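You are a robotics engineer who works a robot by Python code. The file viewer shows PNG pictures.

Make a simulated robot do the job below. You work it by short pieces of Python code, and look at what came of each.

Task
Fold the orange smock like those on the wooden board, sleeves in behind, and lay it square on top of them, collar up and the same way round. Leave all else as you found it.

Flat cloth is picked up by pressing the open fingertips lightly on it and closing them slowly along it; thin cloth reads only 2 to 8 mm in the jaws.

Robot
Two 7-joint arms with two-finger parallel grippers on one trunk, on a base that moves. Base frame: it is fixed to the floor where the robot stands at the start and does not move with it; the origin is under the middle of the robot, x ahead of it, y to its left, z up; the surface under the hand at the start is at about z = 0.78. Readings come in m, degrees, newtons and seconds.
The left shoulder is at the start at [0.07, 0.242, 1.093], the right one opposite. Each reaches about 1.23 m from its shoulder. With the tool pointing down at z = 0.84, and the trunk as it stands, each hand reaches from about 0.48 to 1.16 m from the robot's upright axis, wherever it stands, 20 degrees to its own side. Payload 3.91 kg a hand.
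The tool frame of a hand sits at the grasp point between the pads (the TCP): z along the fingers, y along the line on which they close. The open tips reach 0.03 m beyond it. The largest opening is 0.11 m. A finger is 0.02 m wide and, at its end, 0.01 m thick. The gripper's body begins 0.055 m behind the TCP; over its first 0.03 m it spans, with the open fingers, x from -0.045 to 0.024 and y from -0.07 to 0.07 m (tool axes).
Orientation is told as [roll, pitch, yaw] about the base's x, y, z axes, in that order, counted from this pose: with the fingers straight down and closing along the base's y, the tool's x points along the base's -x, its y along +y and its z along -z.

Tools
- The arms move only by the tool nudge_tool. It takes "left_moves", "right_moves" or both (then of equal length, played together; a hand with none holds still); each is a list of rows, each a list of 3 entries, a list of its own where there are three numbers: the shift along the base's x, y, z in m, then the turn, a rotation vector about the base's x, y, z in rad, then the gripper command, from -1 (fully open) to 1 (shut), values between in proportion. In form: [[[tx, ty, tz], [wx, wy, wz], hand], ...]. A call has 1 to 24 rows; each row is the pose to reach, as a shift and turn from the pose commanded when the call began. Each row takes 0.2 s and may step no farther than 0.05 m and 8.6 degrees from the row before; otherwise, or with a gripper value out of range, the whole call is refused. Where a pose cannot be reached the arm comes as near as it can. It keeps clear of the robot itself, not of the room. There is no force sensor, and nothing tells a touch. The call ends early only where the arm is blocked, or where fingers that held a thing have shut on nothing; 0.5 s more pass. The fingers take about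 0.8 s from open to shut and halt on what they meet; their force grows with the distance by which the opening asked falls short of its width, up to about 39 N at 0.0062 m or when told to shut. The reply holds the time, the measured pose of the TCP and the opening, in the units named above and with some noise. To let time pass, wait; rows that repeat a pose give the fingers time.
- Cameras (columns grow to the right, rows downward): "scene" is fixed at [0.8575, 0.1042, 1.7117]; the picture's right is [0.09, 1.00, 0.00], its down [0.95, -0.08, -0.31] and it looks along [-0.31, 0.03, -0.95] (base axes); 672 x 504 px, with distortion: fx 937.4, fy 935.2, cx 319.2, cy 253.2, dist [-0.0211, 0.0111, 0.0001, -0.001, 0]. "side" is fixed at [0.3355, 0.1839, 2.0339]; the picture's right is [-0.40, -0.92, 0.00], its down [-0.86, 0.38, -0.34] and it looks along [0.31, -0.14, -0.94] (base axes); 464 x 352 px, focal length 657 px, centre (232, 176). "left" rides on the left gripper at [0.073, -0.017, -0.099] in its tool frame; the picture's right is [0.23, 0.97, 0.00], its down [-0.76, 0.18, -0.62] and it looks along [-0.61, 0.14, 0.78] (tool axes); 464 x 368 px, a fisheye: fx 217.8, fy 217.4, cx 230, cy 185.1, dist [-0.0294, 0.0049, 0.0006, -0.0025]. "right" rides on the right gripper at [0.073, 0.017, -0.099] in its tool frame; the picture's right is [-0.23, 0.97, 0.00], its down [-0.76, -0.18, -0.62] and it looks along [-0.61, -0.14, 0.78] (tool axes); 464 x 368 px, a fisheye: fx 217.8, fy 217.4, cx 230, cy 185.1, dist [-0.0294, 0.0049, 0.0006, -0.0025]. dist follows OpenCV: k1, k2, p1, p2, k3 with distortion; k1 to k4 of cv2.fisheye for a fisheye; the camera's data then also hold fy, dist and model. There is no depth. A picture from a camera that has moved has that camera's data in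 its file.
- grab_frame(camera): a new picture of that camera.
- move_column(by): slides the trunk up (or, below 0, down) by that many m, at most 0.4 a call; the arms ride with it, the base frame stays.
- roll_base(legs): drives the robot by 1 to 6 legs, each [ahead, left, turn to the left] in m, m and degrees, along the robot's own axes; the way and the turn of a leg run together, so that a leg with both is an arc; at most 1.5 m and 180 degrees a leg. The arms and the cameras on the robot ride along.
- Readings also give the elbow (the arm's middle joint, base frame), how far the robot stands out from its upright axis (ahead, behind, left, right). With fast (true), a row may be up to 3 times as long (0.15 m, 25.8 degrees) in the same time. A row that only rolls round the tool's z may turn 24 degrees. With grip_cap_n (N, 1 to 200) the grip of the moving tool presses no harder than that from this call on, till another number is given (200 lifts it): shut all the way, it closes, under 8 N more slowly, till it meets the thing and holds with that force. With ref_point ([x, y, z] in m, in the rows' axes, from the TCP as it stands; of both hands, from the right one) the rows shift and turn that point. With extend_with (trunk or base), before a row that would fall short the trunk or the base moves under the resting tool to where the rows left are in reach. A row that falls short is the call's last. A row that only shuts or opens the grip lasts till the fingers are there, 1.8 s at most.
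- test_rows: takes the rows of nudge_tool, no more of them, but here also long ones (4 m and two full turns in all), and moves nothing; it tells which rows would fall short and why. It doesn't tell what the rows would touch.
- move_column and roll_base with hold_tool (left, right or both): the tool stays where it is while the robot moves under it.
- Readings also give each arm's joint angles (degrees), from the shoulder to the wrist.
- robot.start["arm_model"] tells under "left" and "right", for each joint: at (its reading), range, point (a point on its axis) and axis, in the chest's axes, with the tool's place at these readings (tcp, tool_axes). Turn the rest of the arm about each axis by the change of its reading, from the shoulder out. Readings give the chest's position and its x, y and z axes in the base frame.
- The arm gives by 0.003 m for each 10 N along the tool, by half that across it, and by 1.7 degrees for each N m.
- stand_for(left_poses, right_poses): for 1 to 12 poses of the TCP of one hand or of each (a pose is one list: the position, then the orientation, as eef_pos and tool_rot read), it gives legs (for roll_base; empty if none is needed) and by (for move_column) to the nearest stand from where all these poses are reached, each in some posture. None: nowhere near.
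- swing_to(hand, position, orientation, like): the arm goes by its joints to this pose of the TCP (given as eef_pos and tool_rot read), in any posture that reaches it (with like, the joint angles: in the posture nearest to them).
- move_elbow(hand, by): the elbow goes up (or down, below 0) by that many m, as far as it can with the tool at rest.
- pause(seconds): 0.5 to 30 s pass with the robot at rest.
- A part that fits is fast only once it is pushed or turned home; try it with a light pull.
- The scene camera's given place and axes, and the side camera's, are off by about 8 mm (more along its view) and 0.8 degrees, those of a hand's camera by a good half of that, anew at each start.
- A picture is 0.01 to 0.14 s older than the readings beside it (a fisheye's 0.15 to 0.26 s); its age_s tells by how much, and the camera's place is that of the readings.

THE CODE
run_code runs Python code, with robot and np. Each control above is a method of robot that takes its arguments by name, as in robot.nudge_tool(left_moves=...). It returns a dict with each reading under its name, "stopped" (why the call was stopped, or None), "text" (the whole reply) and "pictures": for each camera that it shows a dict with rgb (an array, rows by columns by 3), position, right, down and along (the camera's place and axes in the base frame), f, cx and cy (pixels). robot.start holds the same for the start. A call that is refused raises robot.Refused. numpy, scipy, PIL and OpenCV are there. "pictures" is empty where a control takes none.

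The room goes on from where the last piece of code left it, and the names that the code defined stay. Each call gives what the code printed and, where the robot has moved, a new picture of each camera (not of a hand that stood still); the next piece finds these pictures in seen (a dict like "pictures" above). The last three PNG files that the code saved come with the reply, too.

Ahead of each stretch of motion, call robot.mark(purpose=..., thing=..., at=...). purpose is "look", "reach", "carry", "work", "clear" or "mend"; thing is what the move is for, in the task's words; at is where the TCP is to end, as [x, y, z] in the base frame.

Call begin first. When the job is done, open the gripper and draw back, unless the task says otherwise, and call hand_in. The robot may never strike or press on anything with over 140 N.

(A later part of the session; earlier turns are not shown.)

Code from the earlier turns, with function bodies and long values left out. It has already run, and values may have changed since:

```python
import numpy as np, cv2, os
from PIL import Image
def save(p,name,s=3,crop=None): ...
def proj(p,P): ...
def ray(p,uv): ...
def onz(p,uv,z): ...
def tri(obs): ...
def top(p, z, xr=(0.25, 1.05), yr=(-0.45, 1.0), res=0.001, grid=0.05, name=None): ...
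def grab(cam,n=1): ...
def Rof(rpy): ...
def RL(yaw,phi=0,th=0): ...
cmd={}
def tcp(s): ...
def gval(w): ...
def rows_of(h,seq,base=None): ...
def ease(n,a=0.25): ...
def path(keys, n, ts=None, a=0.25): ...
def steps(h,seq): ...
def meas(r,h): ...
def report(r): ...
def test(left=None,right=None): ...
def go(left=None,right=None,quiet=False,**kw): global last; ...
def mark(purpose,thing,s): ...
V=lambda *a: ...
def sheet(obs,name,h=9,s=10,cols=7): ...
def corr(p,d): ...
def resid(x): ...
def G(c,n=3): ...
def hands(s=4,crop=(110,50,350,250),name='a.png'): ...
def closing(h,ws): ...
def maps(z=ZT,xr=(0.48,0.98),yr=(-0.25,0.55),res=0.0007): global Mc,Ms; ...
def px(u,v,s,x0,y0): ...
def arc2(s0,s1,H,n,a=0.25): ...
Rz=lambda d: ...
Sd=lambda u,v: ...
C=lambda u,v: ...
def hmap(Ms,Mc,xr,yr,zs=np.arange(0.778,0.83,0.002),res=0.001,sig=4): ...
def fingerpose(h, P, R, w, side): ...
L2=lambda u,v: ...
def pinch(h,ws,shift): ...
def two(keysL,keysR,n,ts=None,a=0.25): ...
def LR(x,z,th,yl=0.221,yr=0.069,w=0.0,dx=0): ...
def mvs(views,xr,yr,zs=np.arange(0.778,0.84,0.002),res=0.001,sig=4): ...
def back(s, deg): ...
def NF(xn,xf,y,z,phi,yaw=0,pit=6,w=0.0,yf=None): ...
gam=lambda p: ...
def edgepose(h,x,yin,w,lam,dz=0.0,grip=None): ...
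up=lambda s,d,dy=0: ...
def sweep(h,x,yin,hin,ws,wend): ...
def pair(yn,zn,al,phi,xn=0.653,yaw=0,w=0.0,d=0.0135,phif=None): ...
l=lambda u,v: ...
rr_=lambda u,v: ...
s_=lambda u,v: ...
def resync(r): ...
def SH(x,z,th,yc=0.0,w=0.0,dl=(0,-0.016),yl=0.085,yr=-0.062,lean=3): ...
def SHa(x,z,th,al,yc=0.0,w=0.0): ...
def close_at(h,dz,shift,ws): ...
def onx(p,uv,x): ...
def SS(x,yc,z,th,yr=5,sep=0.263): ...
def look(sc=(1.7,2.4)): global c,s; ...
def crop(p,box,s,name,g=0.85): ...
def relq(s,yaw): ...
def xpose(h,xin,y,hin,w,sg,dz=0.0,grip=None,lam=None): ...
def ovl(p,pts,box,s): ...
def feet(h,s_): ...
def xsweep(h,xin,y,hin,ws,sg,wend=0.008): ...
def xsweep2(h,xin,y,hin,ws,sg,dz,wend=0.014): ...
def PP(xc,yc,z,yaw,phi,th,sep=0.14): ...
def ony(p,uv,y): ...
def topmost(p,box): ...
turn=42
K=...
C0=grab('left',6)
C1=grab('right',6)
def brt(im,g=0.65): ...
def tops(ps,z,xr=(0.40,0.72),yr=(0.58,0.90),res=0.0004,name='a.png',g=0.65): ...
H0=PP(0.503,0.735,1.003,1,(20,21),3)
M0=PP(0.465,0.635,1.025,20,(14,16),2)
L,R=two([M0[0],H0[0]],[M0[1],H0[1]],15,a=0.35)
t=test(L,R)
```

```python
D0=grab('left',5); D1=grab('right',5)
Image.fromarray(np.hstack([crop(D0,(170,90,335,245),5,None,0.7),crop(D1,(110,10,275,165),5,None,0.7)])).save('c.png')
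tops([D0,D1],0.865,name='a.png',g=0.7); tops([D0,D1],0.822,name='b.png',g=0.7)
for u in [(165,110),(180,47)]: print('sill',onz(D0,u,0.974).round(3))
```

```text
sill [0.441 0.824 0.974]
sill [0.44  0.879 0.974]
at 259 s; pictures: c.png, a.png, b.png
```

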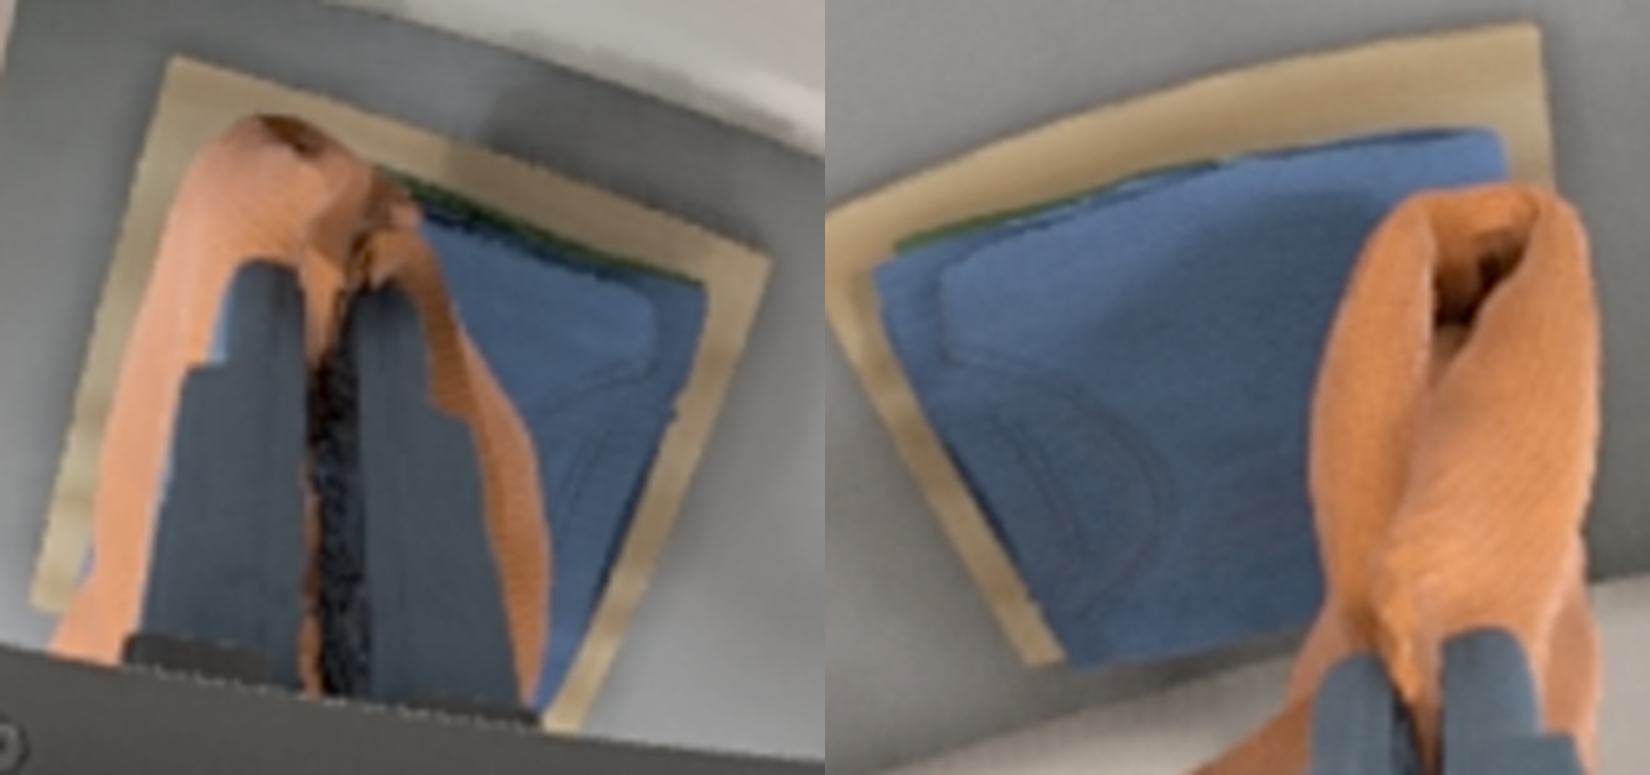

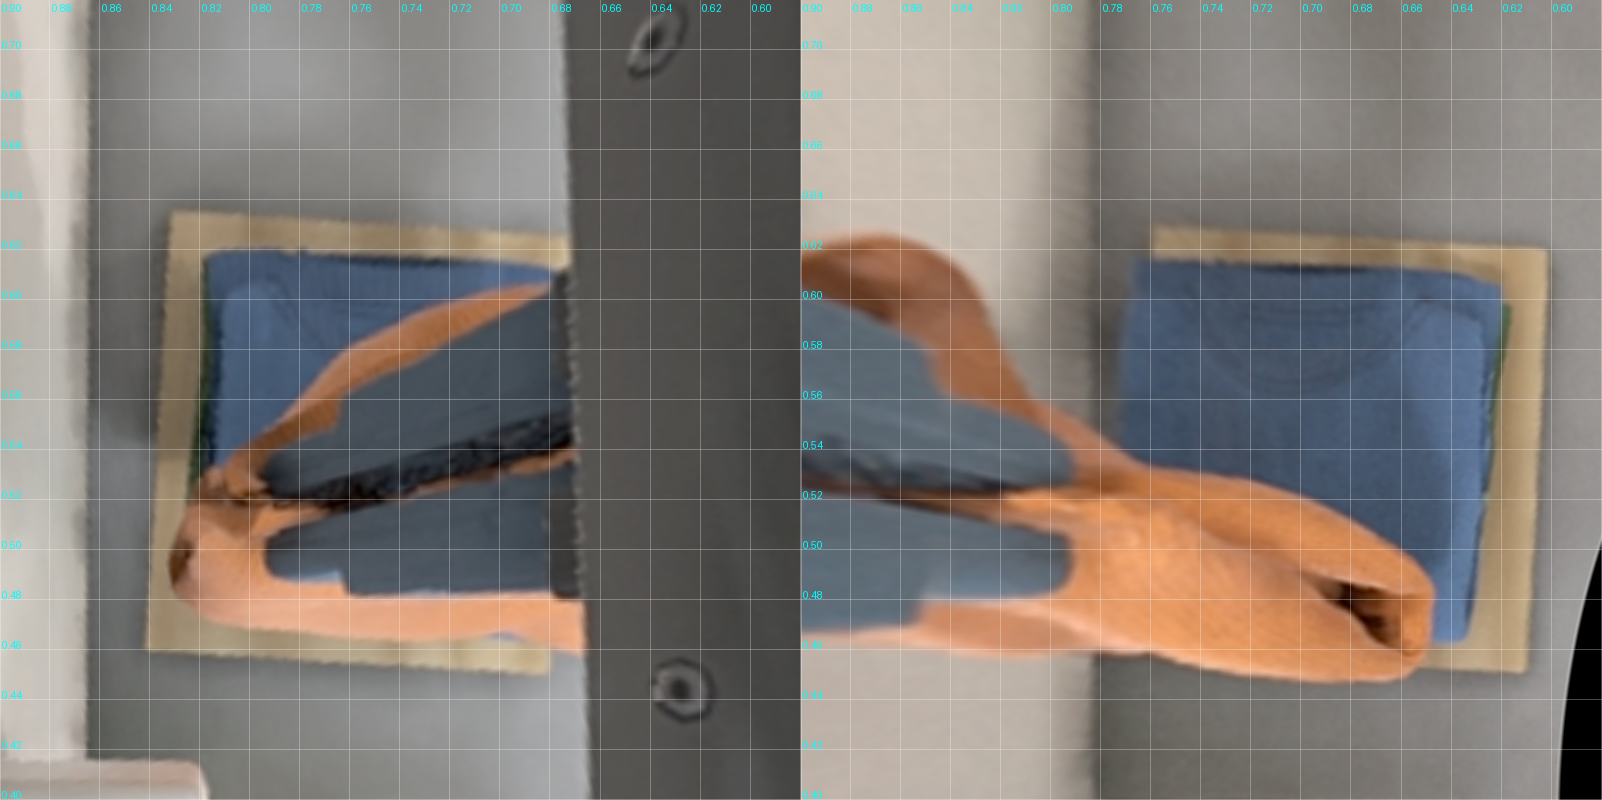

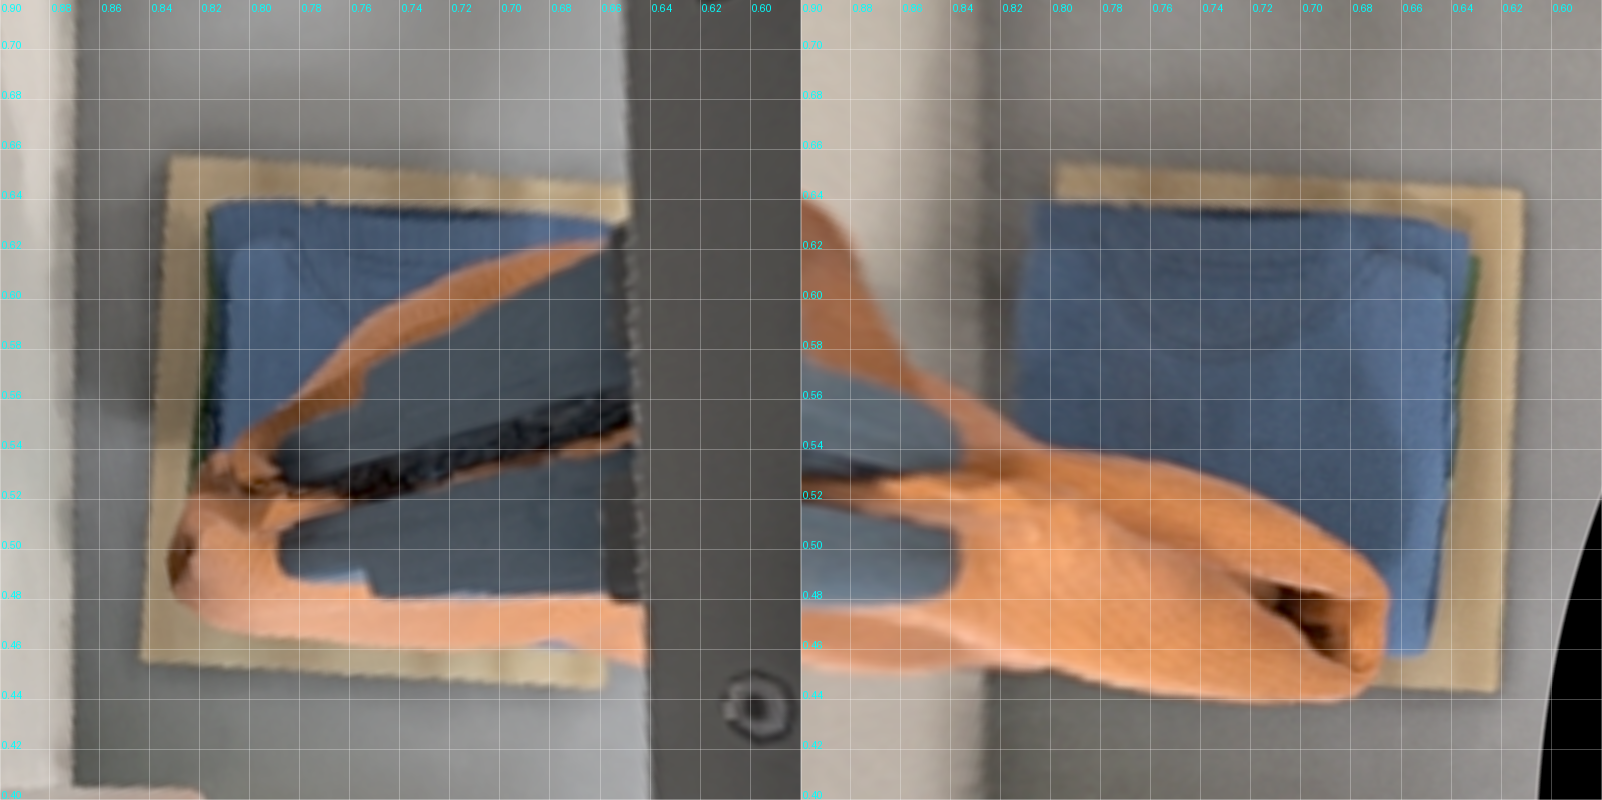

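```python
K=[PP(0.501,0.732,0.968,4,(20,21),5),PP(0.533,0.731,0.941,3,(20,21),12),PP(0.570,0.730,0.906,1,(19,20),21),PP(0.592,0.729,0.866,-1,(18,19),28)]
L,R=two([k[0] for k in K],[k[1] for k in K],13,a=0.25); print(steps('left',L),steps('right',R)); t=test(L,R); print(t)
if 'every row' in t:
    mark('carry','folded orange smock',L[-1]); r=go(L,R)
    E0=grab('left',5); E1=grab('right',5)
    Image.fromarray(np.hstack([crop(E0,(40,20,320,260),3,None,0.7),crop(E1,(150,10,430,250),3,None,0.7)])).save('c.png')
    tops([E0,E1],0.835,name='a.png',g=0.7)
```

```text
(np.float64(0.02), np.float64(2.97)) (np.float64(0.0189), np.float64(3.03))
every row is in reach
t 263.1 stopped None out [1.06, 0.27, 0.43, 0.49] chest [0.0119, 0.0112, 1.2735]
left tip [0.5915 0.7987 0.8681] err mm [-1.8 -0.3  2.1] rot err [ 0.1 -0.2  0. ] w 0.0045 elbow [0.228, 0.65, 1.274] q [92.2, 12.4, -124.4, 56.1, 91.4, -89.4, -94.6]
right tip [0.5886 0.6579 0.8661] err mm [-2.2 -1.1  0.1] rot err [0.1 0.  0.2] w 0.0043 elbow [0.698, 0.086, 1.162] q [77.7, 21.5, -93.8, 75.0, 108.3, -57.2, 1.8]
at 263 s; pictures: scene, right, left, side, c.png, a.png
```

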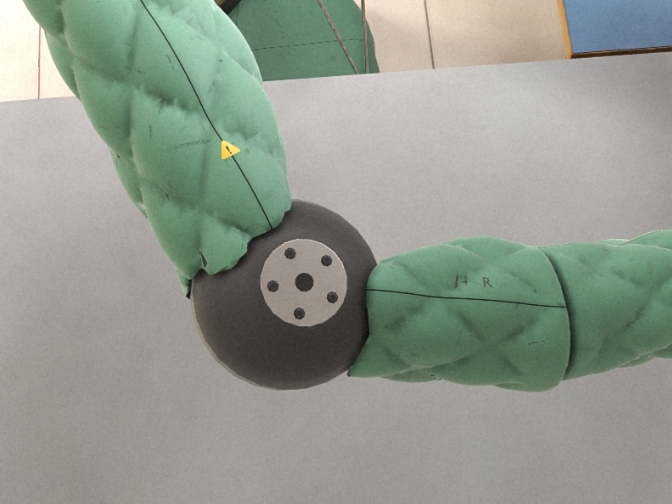

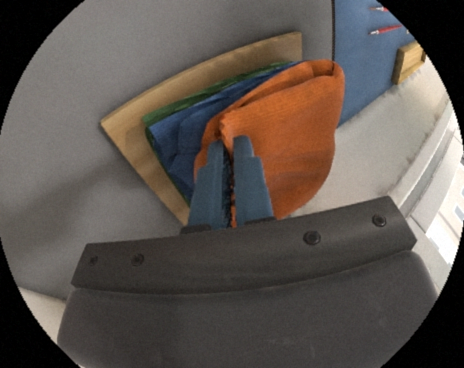

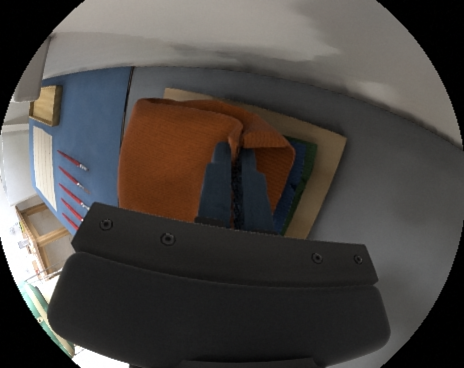

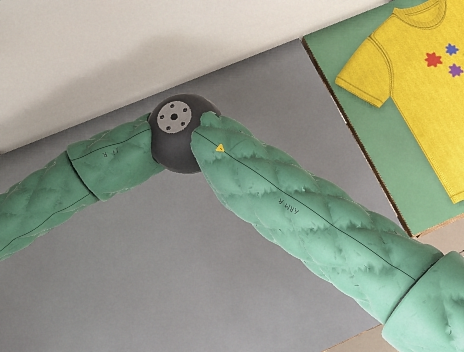

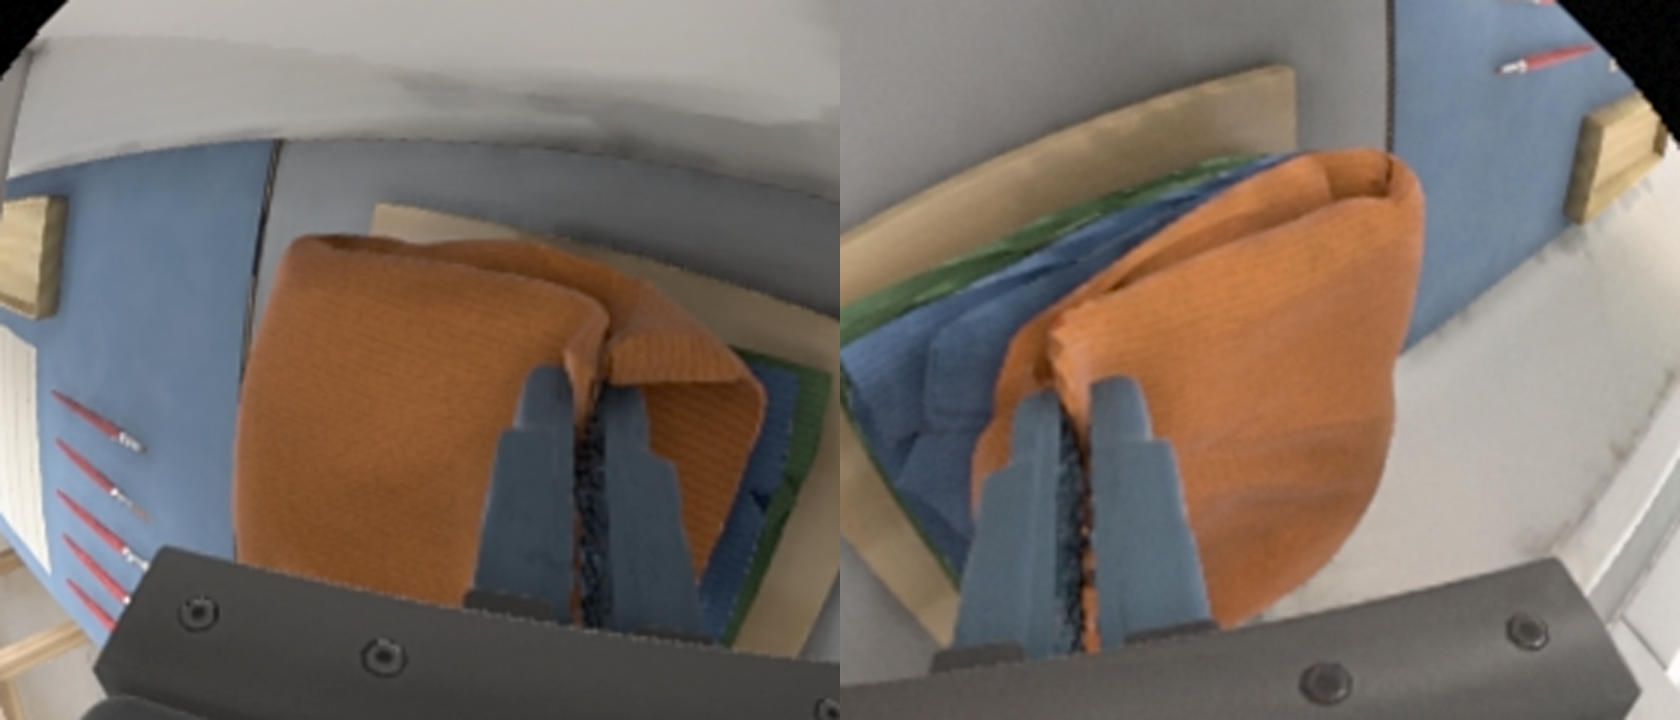

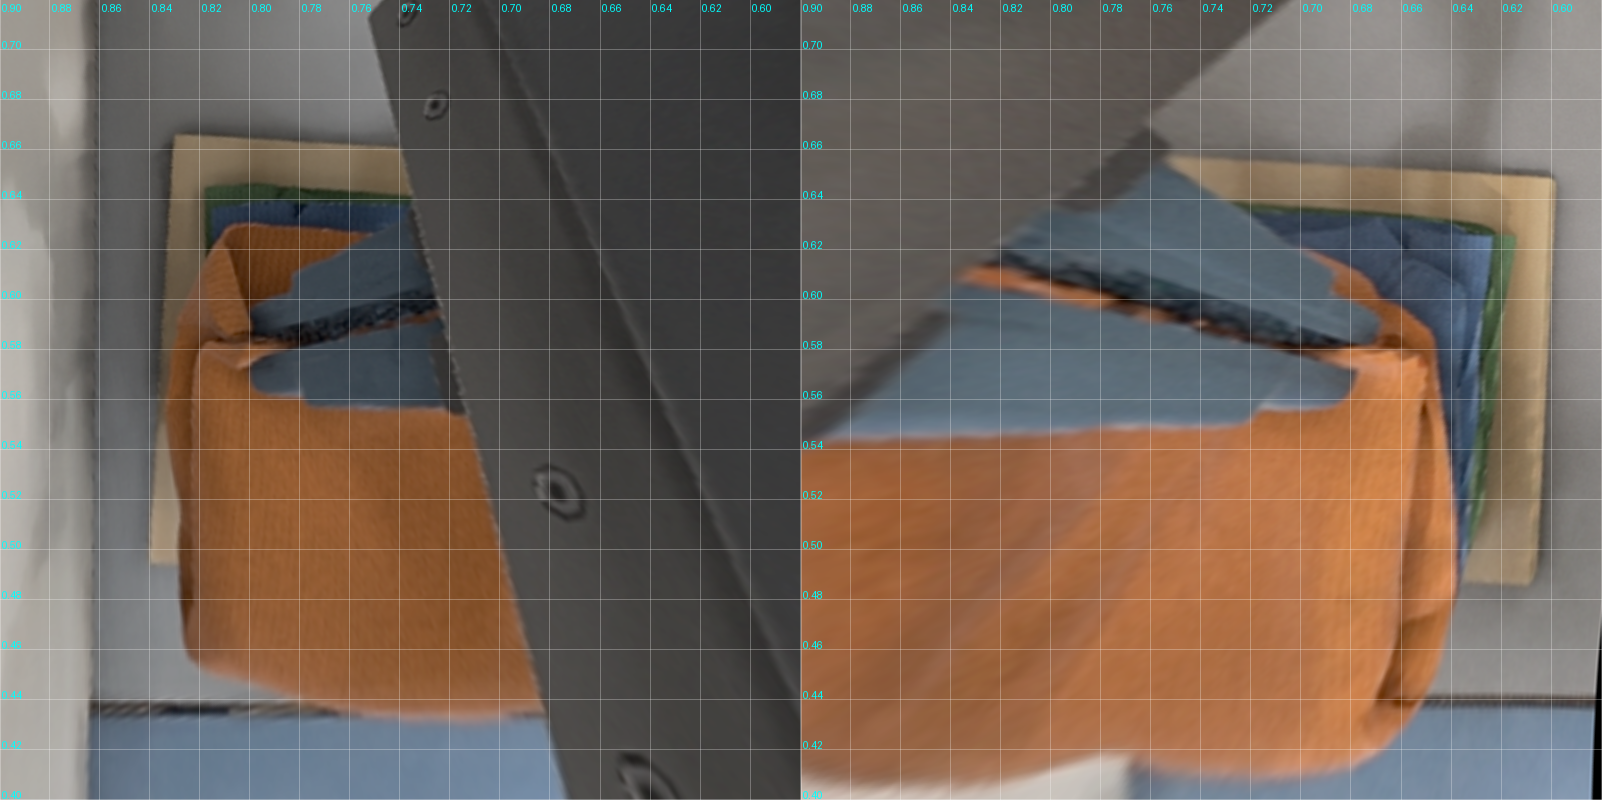

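```python
K=[PP(0.600,0.7265,0.843,-2,(18,19),30)]
L,R=two([k[0] for k in K],[k[1] for k in K],4,a=0.4); t=test(L,R); print(t)
if 'every row' in t:
    mark('carry','folded orange smock',L[-1]); r=go(L,R)
    F0=grab('left',5); F1=grab('right',5)
    Image.fromarray(np.hstack([crop(F0,(60,30,340,240),3,None,0.7),crop(F1,(120,20,400,230),3,None,0.7)])).save('c.png')
    tops([F0,F1],0.845,name='a.png',g=0.7)
    im0=crop(F0,(90,70,200,160),7,None,0.7); im1=crop(F1,(280,30,390,120),7,None,0.7); Image.fromarray(np.hstack([im0,im1])).save('b.png')
```

```text
every row is in reach
t 264.2 stopped None out [1.07, 0.27, 0.4, 0.49] chest [0.0102, 0.009, 1.274]
left tip [0.5996 0.7964 0.8496] err mm [-2.8 -0.   6.6] rot err [0.2 0.1 0.2] w 0.0046 elbow [0.247, 0.633, 1.25] q [89.7, 9.6, -124.5, 50.9, 90.8, -90.6, -97.6]
right tip [0.5947 0.6555 0.8482] err mm [-2.8 -1.   5.2] rot err [ 0.3 -0.2  0.1] w 0.0043 elbow [0.695, 0.083, 1.144] q [75.6, 21.4, -92.7, 72.9, 109.3, -57.1, 0.1]
at 264 s; pictures: scene, right, left, side, c.png, a.png, b.png
```

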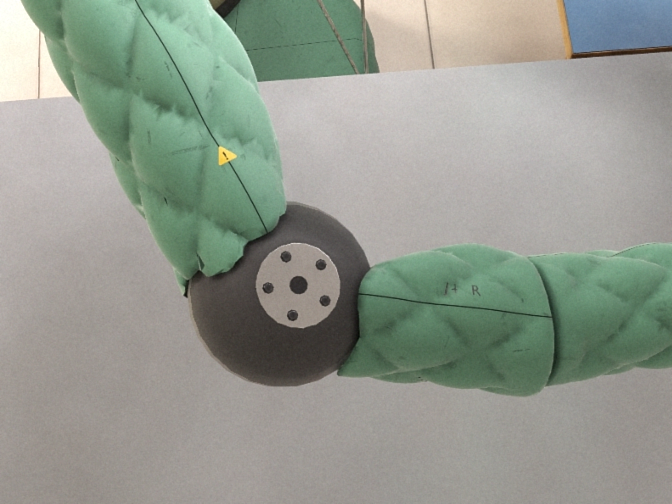

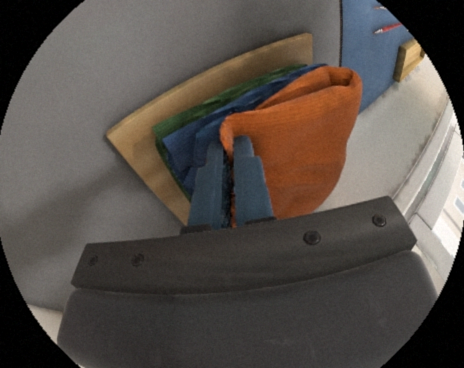

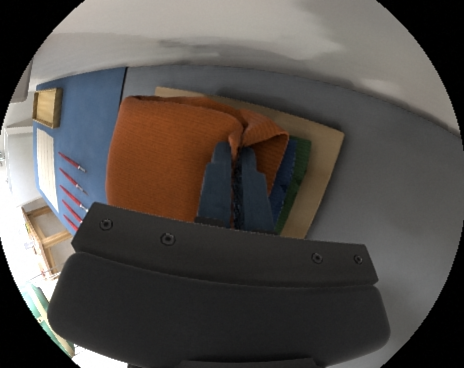

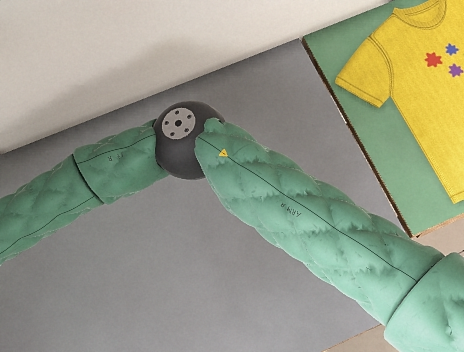

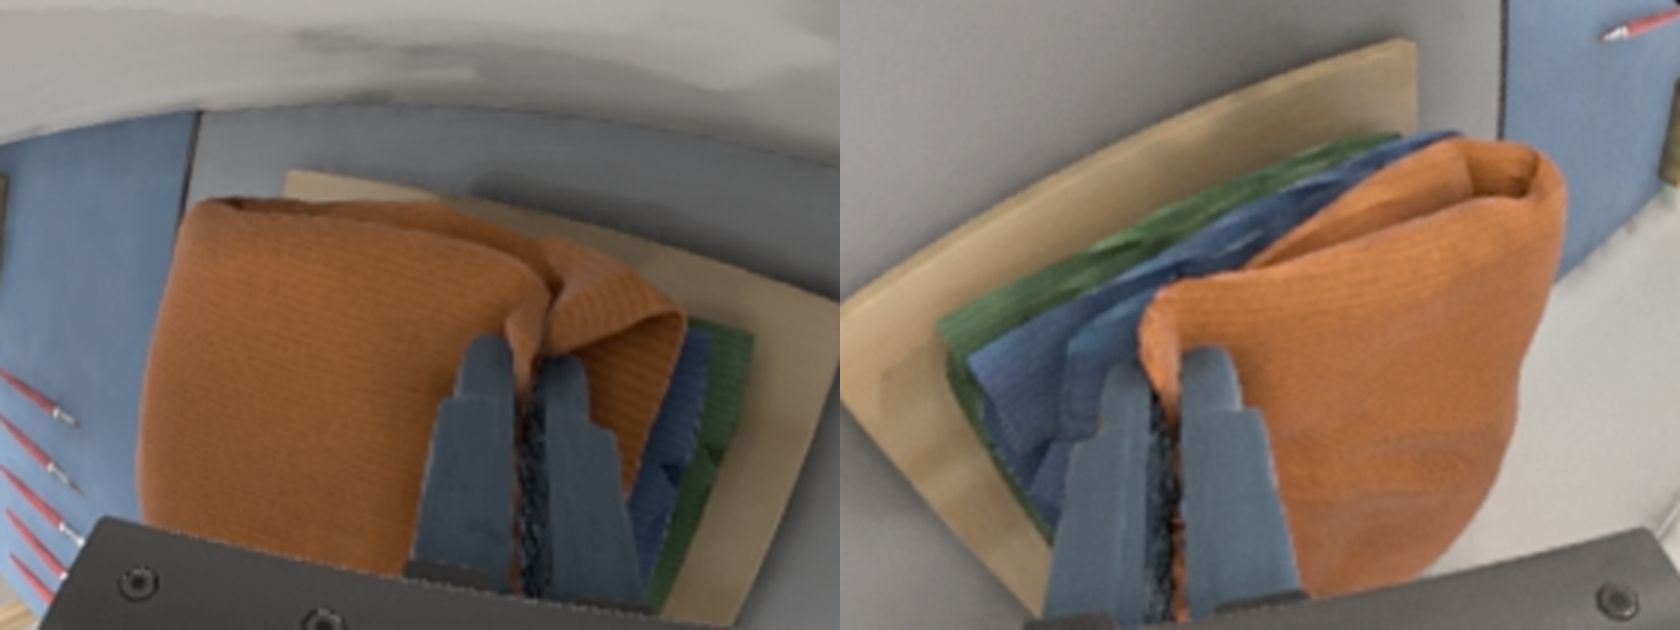

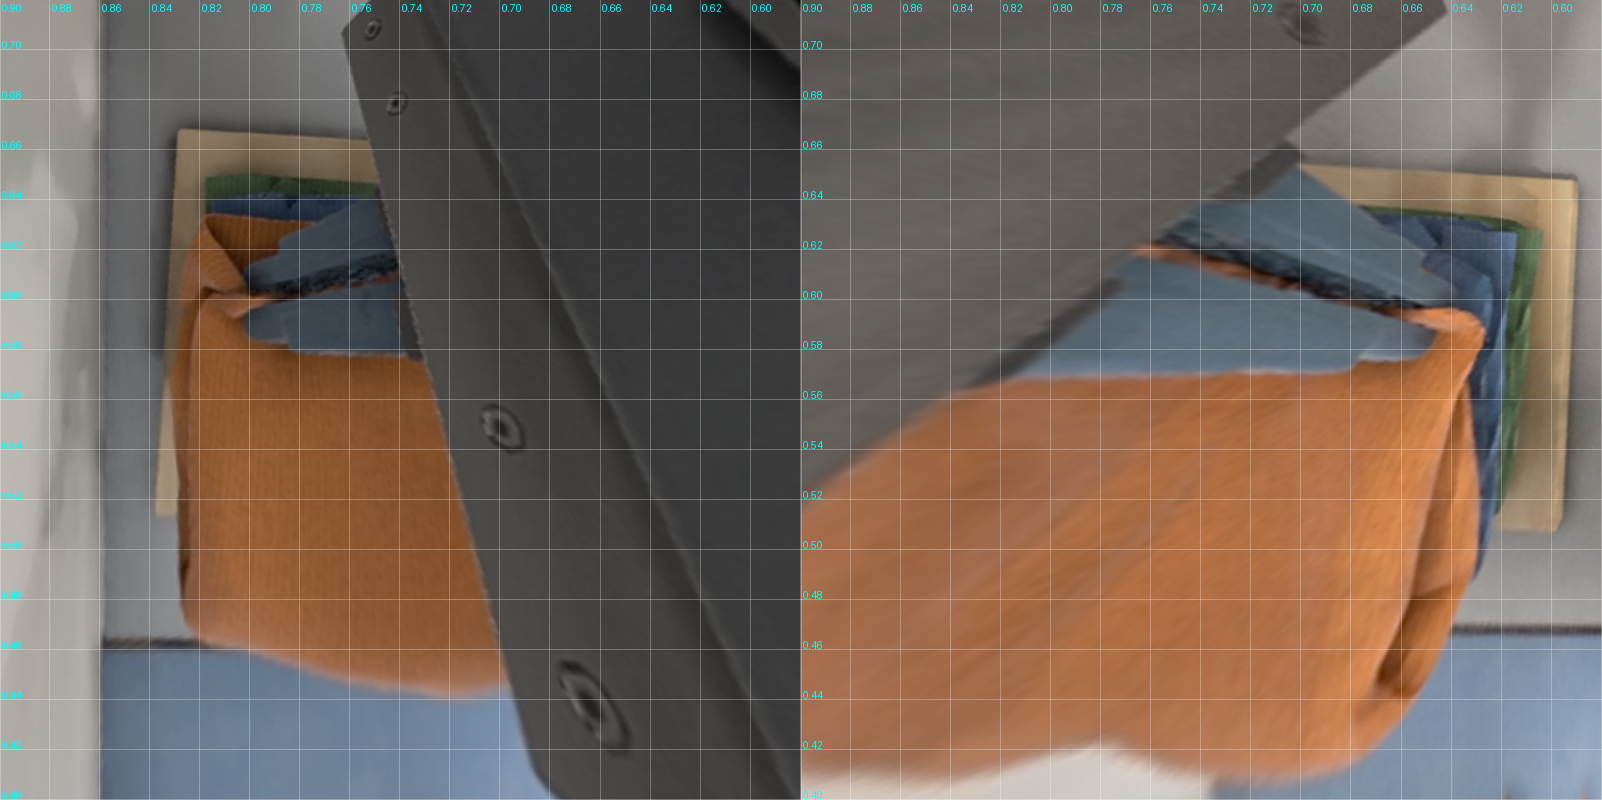

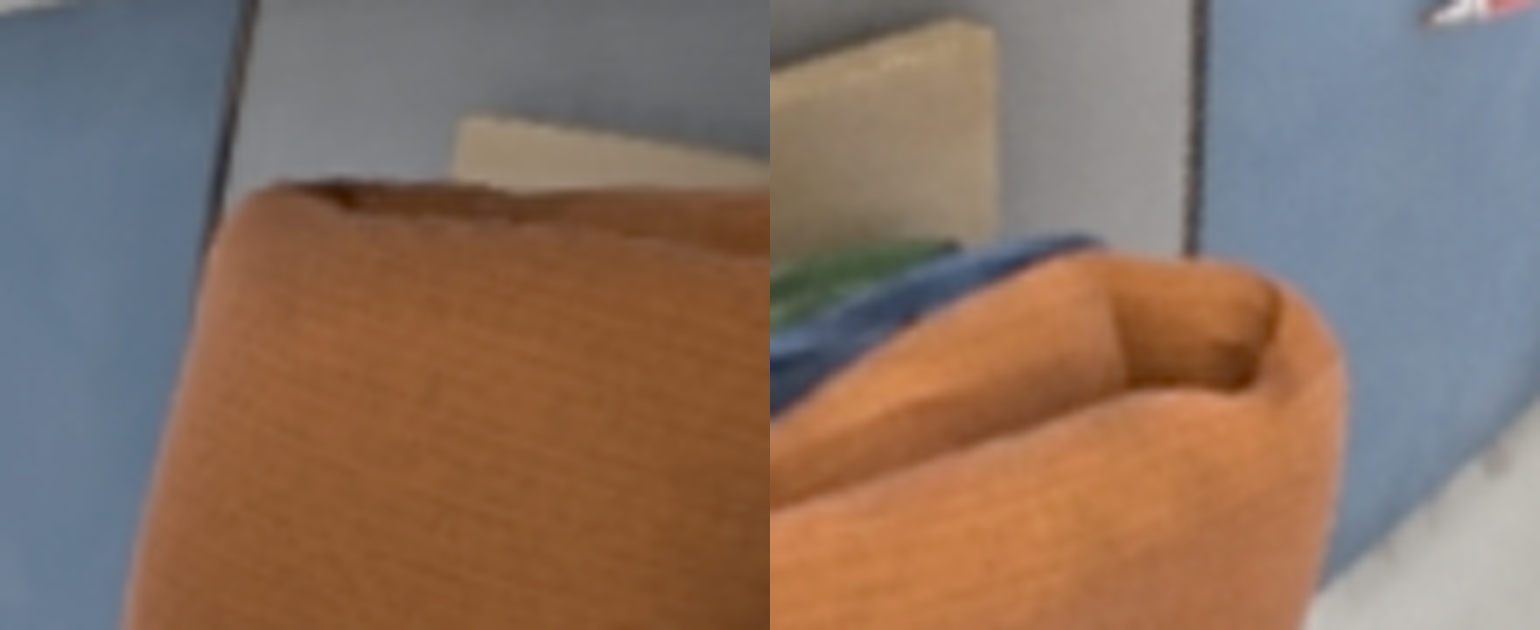

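```python
for h,off in (('left',(0.073,-0.017,-0.129)),('right',(0.073,0.017,-0.129))):
    for nm,p in (('now',grab(h,1)),):
        print(h,nm,(p['position']-cmd[h][1].apply(off)-cmd[h][0]).round(4))
Kp=PP(0.592,0.729,0.866,-1,(18,19),28)
print('before',(E0['position']-Kp[0][1].apply((0.073,-0.017,-0.129))-Kp[0][0]).round(4),(E1['position']-Kp[1][1].apply((0.073,0.017,-0.129))-Kp[1][0]).round(4))
# blue far corners from two views
def uvmap(p,x,y,z): return proj(p,np.array([[x,y,z]]))[0]
print(tri([(D0,uvmap(D0,0.638,0.815,0.822)),(F0,uvmap(F0,0.641,0.815,0.845))]))
print(tri([(D1,uvmap(D1,0.626,0.633,0.822)),(F1,uvmap(F1,0.626,0.614,0.845))]))
```

```text
left now [-0.0034 -0.0004  0.0063]
right now [-0.0027 -0.0021  0.0041]
before [-0.0033 -0.0009  0.0023] [-0.0018 -0.0019 -0.0006]
(array([0.63816298, 0.81429835, 0.82173389]), [array([-0.1,  0.4]), array([ 0.2, -0.9])])
(array([0.62649925, 0.63319605, 0.82011293]), [array([ 0.1, -0.3]), array([-0. ,  0.8])])
at 264 s; pictures: none, as the robot has not moved
```

```python
def W(pair,w): return [(p[0],p[1],w) for p in pair]
seq=[W(PP(0.602,0.7265,0.852,-2,(18,19),30),0.0),W(PP(0.606,0.7263,0.8555,-2,(18,19),30),0.0),
     W(PP(0.608,0.7262,0.857,-2,(18,19),30),0.011),W(PP(0.612,0.726,0.858,-2,(18,19),30),0.016),
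     W(PP(0.620,0.7257,0.858,-2,(18,19),30),0.017),W(PP(0.631,0.7253,0.858,-2,(18,19),30),0.017),W(PP(0.643,0.725,0.859,-2,(18,19),29),0.017),
     W(PP(0.654,0.724,0.864,-2,(18,19),26),0.017)]
e1=W(PP(0.664,0.721,0.895,-2,(17,18),19,0.142),0.02); e2=W(PP(0.660,0.715,0.945,-2,(15,15),12,0.15),0.03)
L=[q[0] for q in seq]+path([seq[-1][0],e1[0],e2[0]],6,a=0.3); R=[q[1] for q in seq]+path([seq[-1][1],e1[1],e2[1]],6,a=0.3)
print(steps('left',L),steps('right',R)); t=test(L,R); print(t)
if 'every row' in t:
    mark('clear','folded orange smock',L[-1]); r=go(L,R)
    H0_=grab('left',5); H1_=grab('right',5)
    Image.fromarray(np.hstack([crop(H0_,(40,40,260,240),4,None,0.7),crop(H1_,(200,30,420,230),4,None,0.7)])).save('c.png')
    tops([H0_,H1_],0.85,name='a.png',g=0.7)
```

```text
(np.float64(0.0184), np.float64(3.51)) (np.float64(0.0185), np.float64(3.55))
every row is in reach
t 267.5 stopped None out [1.08, 0.27, 0.44, 0.51] chest [0.0117, 0.0112, 1.2704]
left tip [0.6603 0.7895 0.9467] err mm [-2.3 -0.5  1.7] rot err [-0.1  0.1 -0.2] w 0.0286 elbow [0.218, 0.656, 1.315] q [96.6, 13.7, -118.6, 57.3, 94.2, -81.6, -93.5]
right tip [0.6558 0.6394 0.9463] err mm [-1.6 -0.7  1.3] rot err [-0.2  0.2 -0.1] w 0.0284 elbow [0.713, 0.0789, 1.252] q [88.5, 23.1, -99.2, 78.1, 100.3, -63.3, 7.9]
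at 267 s; pictures: scene, right, left, side, c.png, a.png
```

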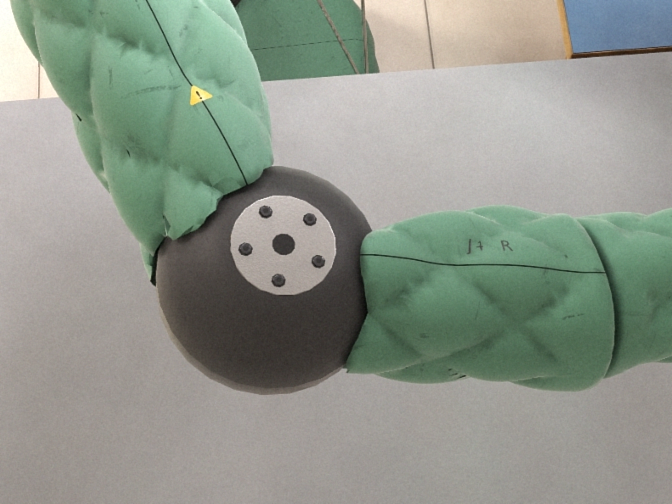

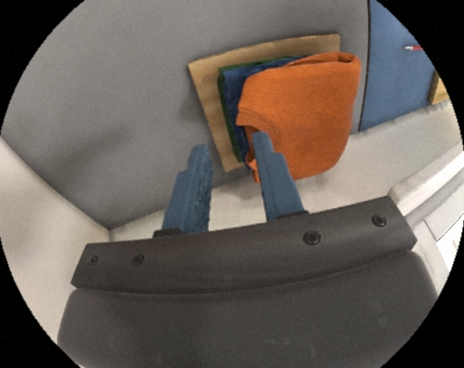

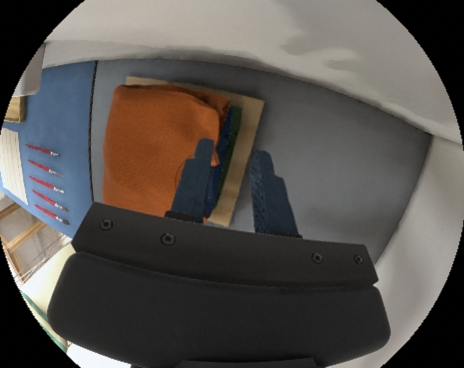

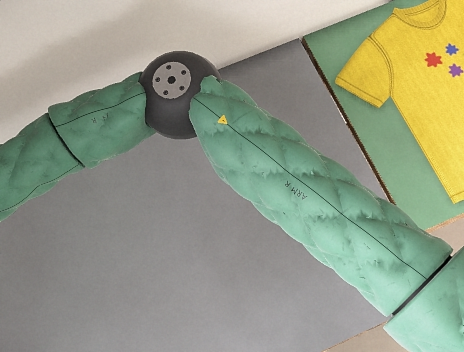

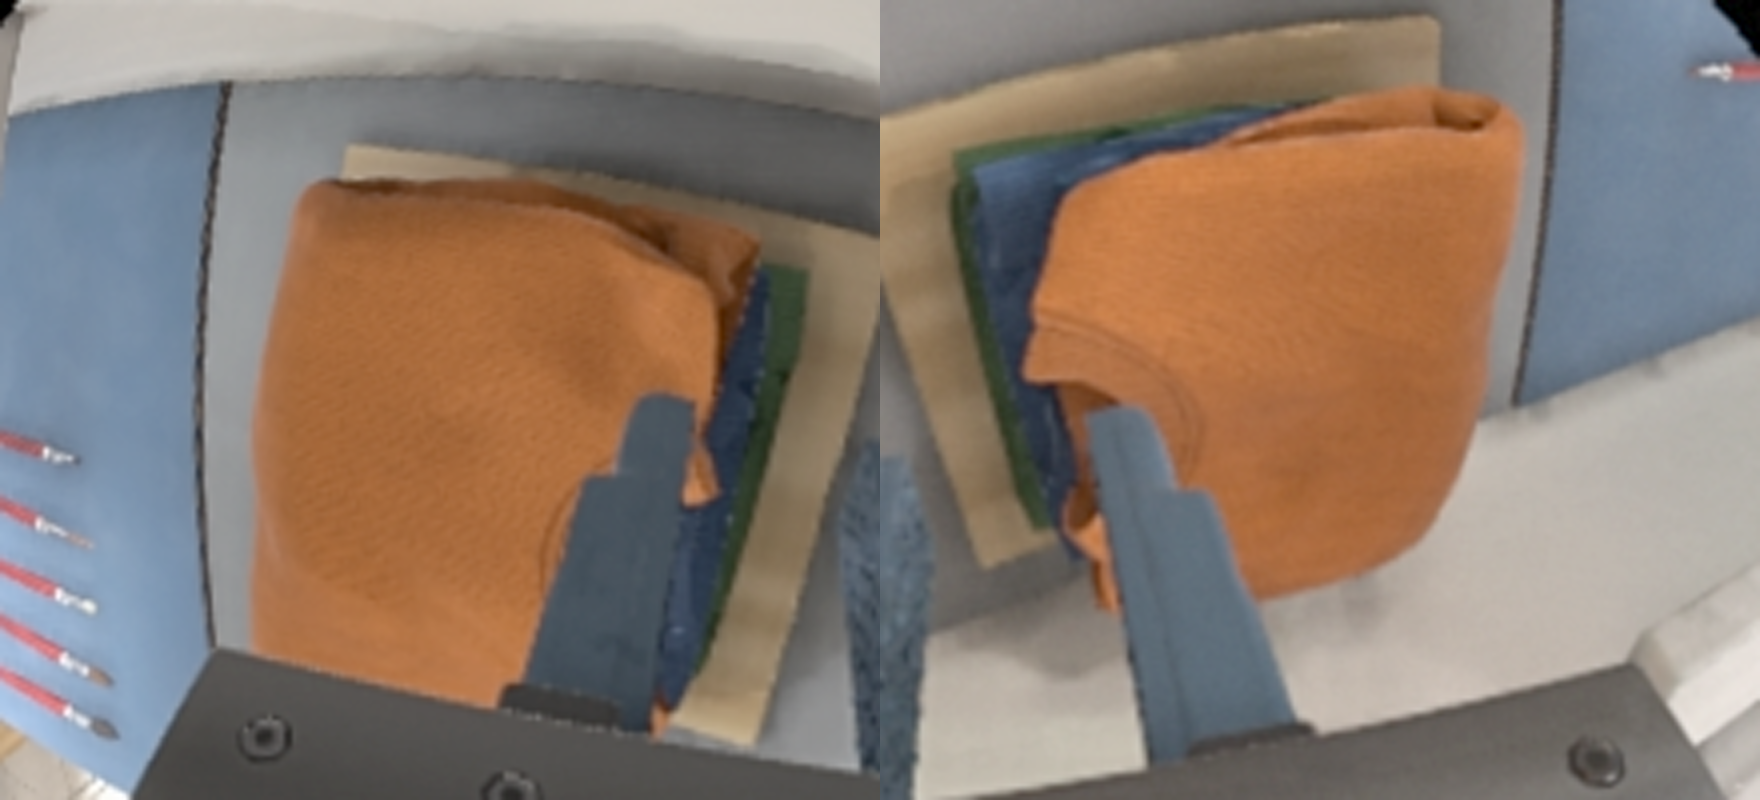

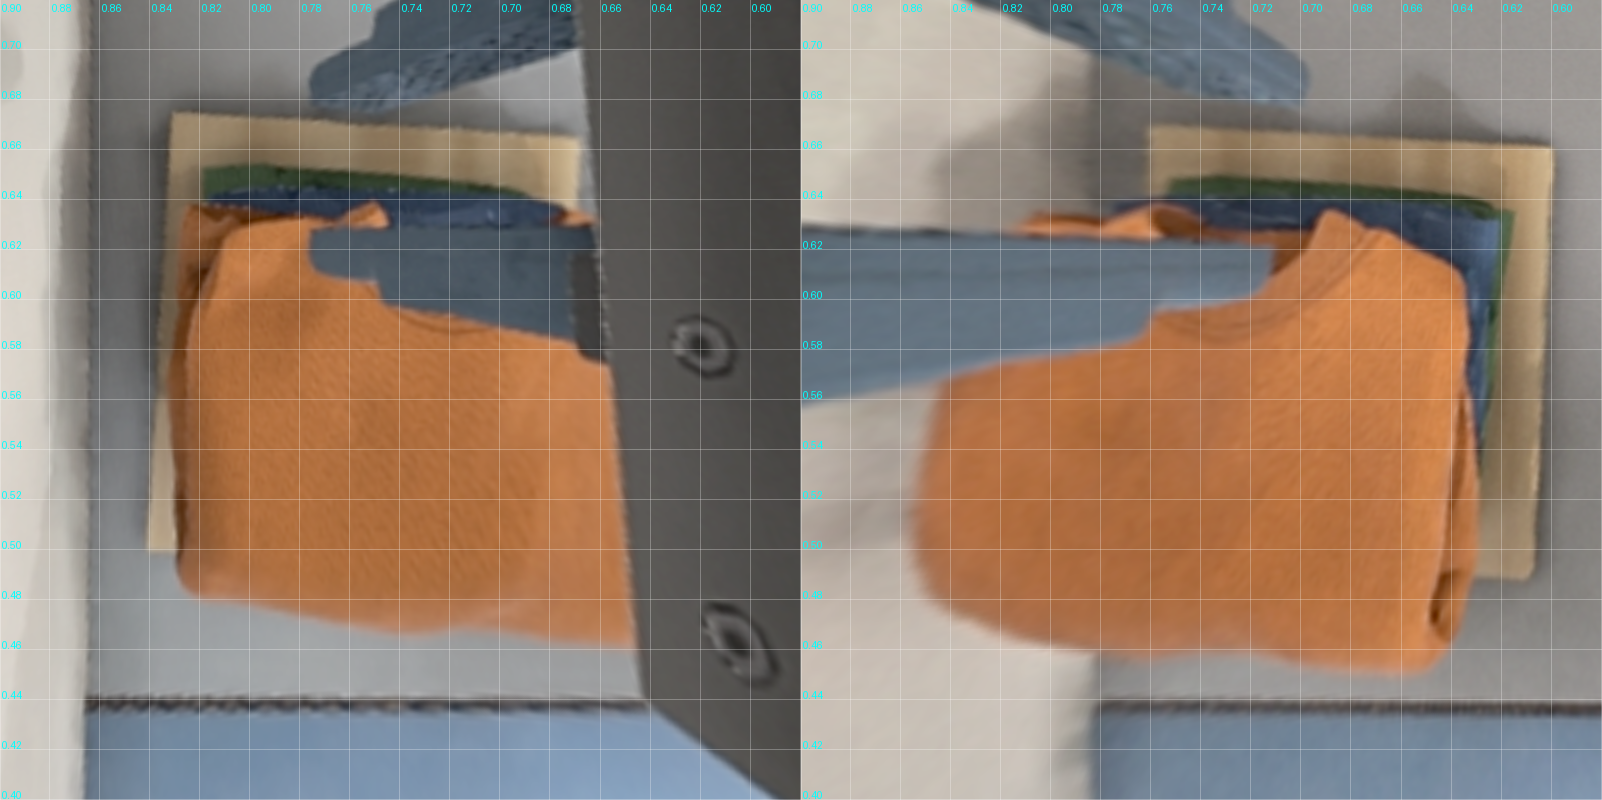

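```python
def omask(p):
    im=p['rgb'].astype(float)+1; r_,g_,b_=im[...,0],im[...,1],im[...,2]
    o=(r_/g_>1.45)&(r_/b_>2.0)&(r_>35)
    # unknown: gripper
    u=np.zeros(o.shape,bool); u[195:,:]=True; u[128:,160:305]=True
    return cv2.dilate(o.astype(np.uint8),np.ones((1,1)))>0,u
xs=np.arange(0.43,0.67,0.002); ys=np.arange(0.61,0.86,0.002); zs=np.arange(0.83,0.92,0.002)
X,Y,Z=np.meshgrid(xs,ys,zs,indexing='ij'); P=np.stack([X,Y,Z],-1).reshape(-1,3)
ok=np.ones(len(P),bool)
for p in (F0,F1,H0_,H1_):
    o,u=omask(p); uv=np.round(proj(p,P)).astype(int); ins=(uv[:,0]>=0)&(uv[:,0]<464)&(uv[:,1]>=0)&(uv[:,1]<368)
    v=np.ones(len(P),bool); v[ins]=(o|u)[uv[ins,1],uv[ins,0]]
    if p is F0 or p is F1: v|=P[:,0]>0.57
    ok&=v
ok=ok.reshape(X.shape); Hh=np.where(ok.any(2),zs[len(zs)-1-np.argmax(ok[:,:,::-1],2)],np.nan)
np.set_printoptions(linewidth=220)
print('y   ',ys[::-8].round(3))
for i in range(len(xs)-1,-1,-6): print(xs[i].round(3),np.nan_to_num((Hh[i,::-8]-0.836)*1000).round().astype(int))
print([p['position'].round(3) for p in (F0,F1,H0_,H1_)])
def uvmap(p,x,y,z): return proj(p,np.array([[x,y,z]]))[0]
print('collar tip R',tri([(H0_,uvmap(H0_,0.635,0.672,0.85)),(H1_,uvmap(H1_,0.635,0.689,0.85))]))
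print('collar tip L',tri([(H0_,uvmap(H0_,0.639,0.75,0.85)),(H1_,uvmap(H1_,0.637,0.76,0.85))]))
print('neck seam',tri([(H0_,uvmap(H0_,0.588,0.72,0.85)),(H1_,uvmap(H1_,0.586,0.735,0.85))]))
```

```text
y    [0.858 0.842 0.826 0.81  0.794 0.778 0.762 0.746 0.73  0.714 0.698 0.682 0.666 0.65  0.634 0.618]
0.67 [ 0  0  0  0 84 84 84 84 84 84 84 84 84 84 84  0]
0.658 [ 0  0  0  0 84 84 84 84 84 84 84 84 84 84 84  0]
0.646 [ 0  0 84 84 84 84 84 84 84 84 84 84 84 84  0  0]
0.634 [ 0  0 84 84 84 84 84 84 84 84 84 84 84 84 84 84]
0.622 [ 0  0 84 84 84 84 84 84 84 84 84 84 84 84 84 84]
0.61 [ 0  0 84 84 84 84 84 84 84 84 84 84 84 84 84 84]
0.598 [ 0  0 84 84 84 84 84 84 84 84 84 84 84 84 84 84]
0.586 [ 0  0 84 84 84 84 84 84 84 84 84 84 84 84 84 84]
0.574 [ 0  0 84 84 84 64 70 80 84 84 84 84 84 84 84 84]
0.562 [ 0  0 68 80 48 60 72 82 84 84 84 84 84 74 76 74]
0.55 [ 0  0 28 40 50 62 72 80 84 84 84 84 70 70 68 70]
0.538 [ 0  0 30 40 52 60 68 78 84 84 84 64 64 62 64 64]
0.526 [ 0  0 30 40 50 58 60 70 76 78 58 60 56 58 58 60]
0.514 [ 0  0 30 38 48 52 48 50 52 52 54 52 52 54 54 52]
0.502 [ 0  0 28 36 40 42 44 44 48 48 46 46 48 48 48  0]
0.49 [ 0  0 18 24 26 30 36 38 36 36 40 42 42 42 42  0]
0.478 [ 0  0  4  8 12 16 20 24 24 22 26 30 38 38 32  0]
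0.466 [ 0  0  0  0 -2  2  6  8 10  8  8 12 26 26  0  0]
0.454 [ 0  0  0  0  0  0  0 -6 -4 -6 -6 -2  2 14  0  0]
0.442 [0 0 0 0 0 0 0 0 0 0 0 0 0 0 0 0]
0.43 [0 0 0 0 0 0 0 0 0 0 0 0 0 0 0 0]
[array([0.658, 0.823, 0.984]), array([0.625, 0.542, 0.941]), array([0.674, 0.826, 1.09 ]), array([0.658, 0.535, 1.053])]
collar tip R (array([0.63666869, 0.67975362, 0.86211714]), [array([-0.2, -0. ]), array([-0.3,  0.1])])
collar tip L (array([0.63885274, 0.75216243, 0.85686872]), [array([-1. , -0.2]), array([-0.8,  0.2])])
neck seam (array([0.59069287, 0.7244407 , 0.86037712]), [array([-0.8, -0.1]), array([-0.8,  0.1])])
at 267 s; pictures: none, as the robot has not moved
```

```python
fL=(V(0.625,0.52,1.03),RL(-15,0,0),0.11); fR=(V(0.68,0.26,1.0),RL(50,0,0),0.11)
mL=(V(0.648,0.69,1.01),RL(-62,9,6),0.06); mR=(V(0.67,0.48,0.99),RL(72,9,6),0.06)
L,R=two([mL,fL],[mR,fR],15,ts=[0,1,2.3],a=0.25); print(steps('left',L),steps('right',R)); t=test(L,R); print(t)
if 'every row' in t:
    mark('clear','folded orange smock',L[-1]); r=go(L,R)
    J0=grab('left',8); J1=grab('right',6)
    Image.fromarray(np.hstack([crop(J0,(0,0,464,368),2,None,0.7),crop(J1,(0,0,464,368),2,None,0.7)])).save('c.png')
    tops([J0,C0],0.85,name='a.png',g=0.7)
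```

```text
(np.float64(0.0257), np.float64(7.11)) (np.float64(0.0316), np.float64(3.52))
every row is in reach
t 270.9 stopped None out [0.88, 0.27, 0.48, 0.76] chest [0.0117, 0.007, 1.2737]
left tip [0.623  0.5196 1.0321] err mm [-2.  -0.4  2.1] rot err [ 0.1  0.1 -0.3] w 0.1086 elbow [0.161, 0.678, 1.403] q [105.9, 19.8, -113.2, 91.9, 104.5, -72.2, 9.4]
right tip [0.679  0.2585 1.0005] err mm [-1.  -1.5  0.5] rot err [-0.2  0.1  0. ] w 0.1084 elbow [0.744, -0.231, 1.332] q [102.3, 56.1, -110.3, 118.5, 90.8, -77.9, 53.4]
at 271 s; pictures: scene, right, left, side, c.png, a.png
```

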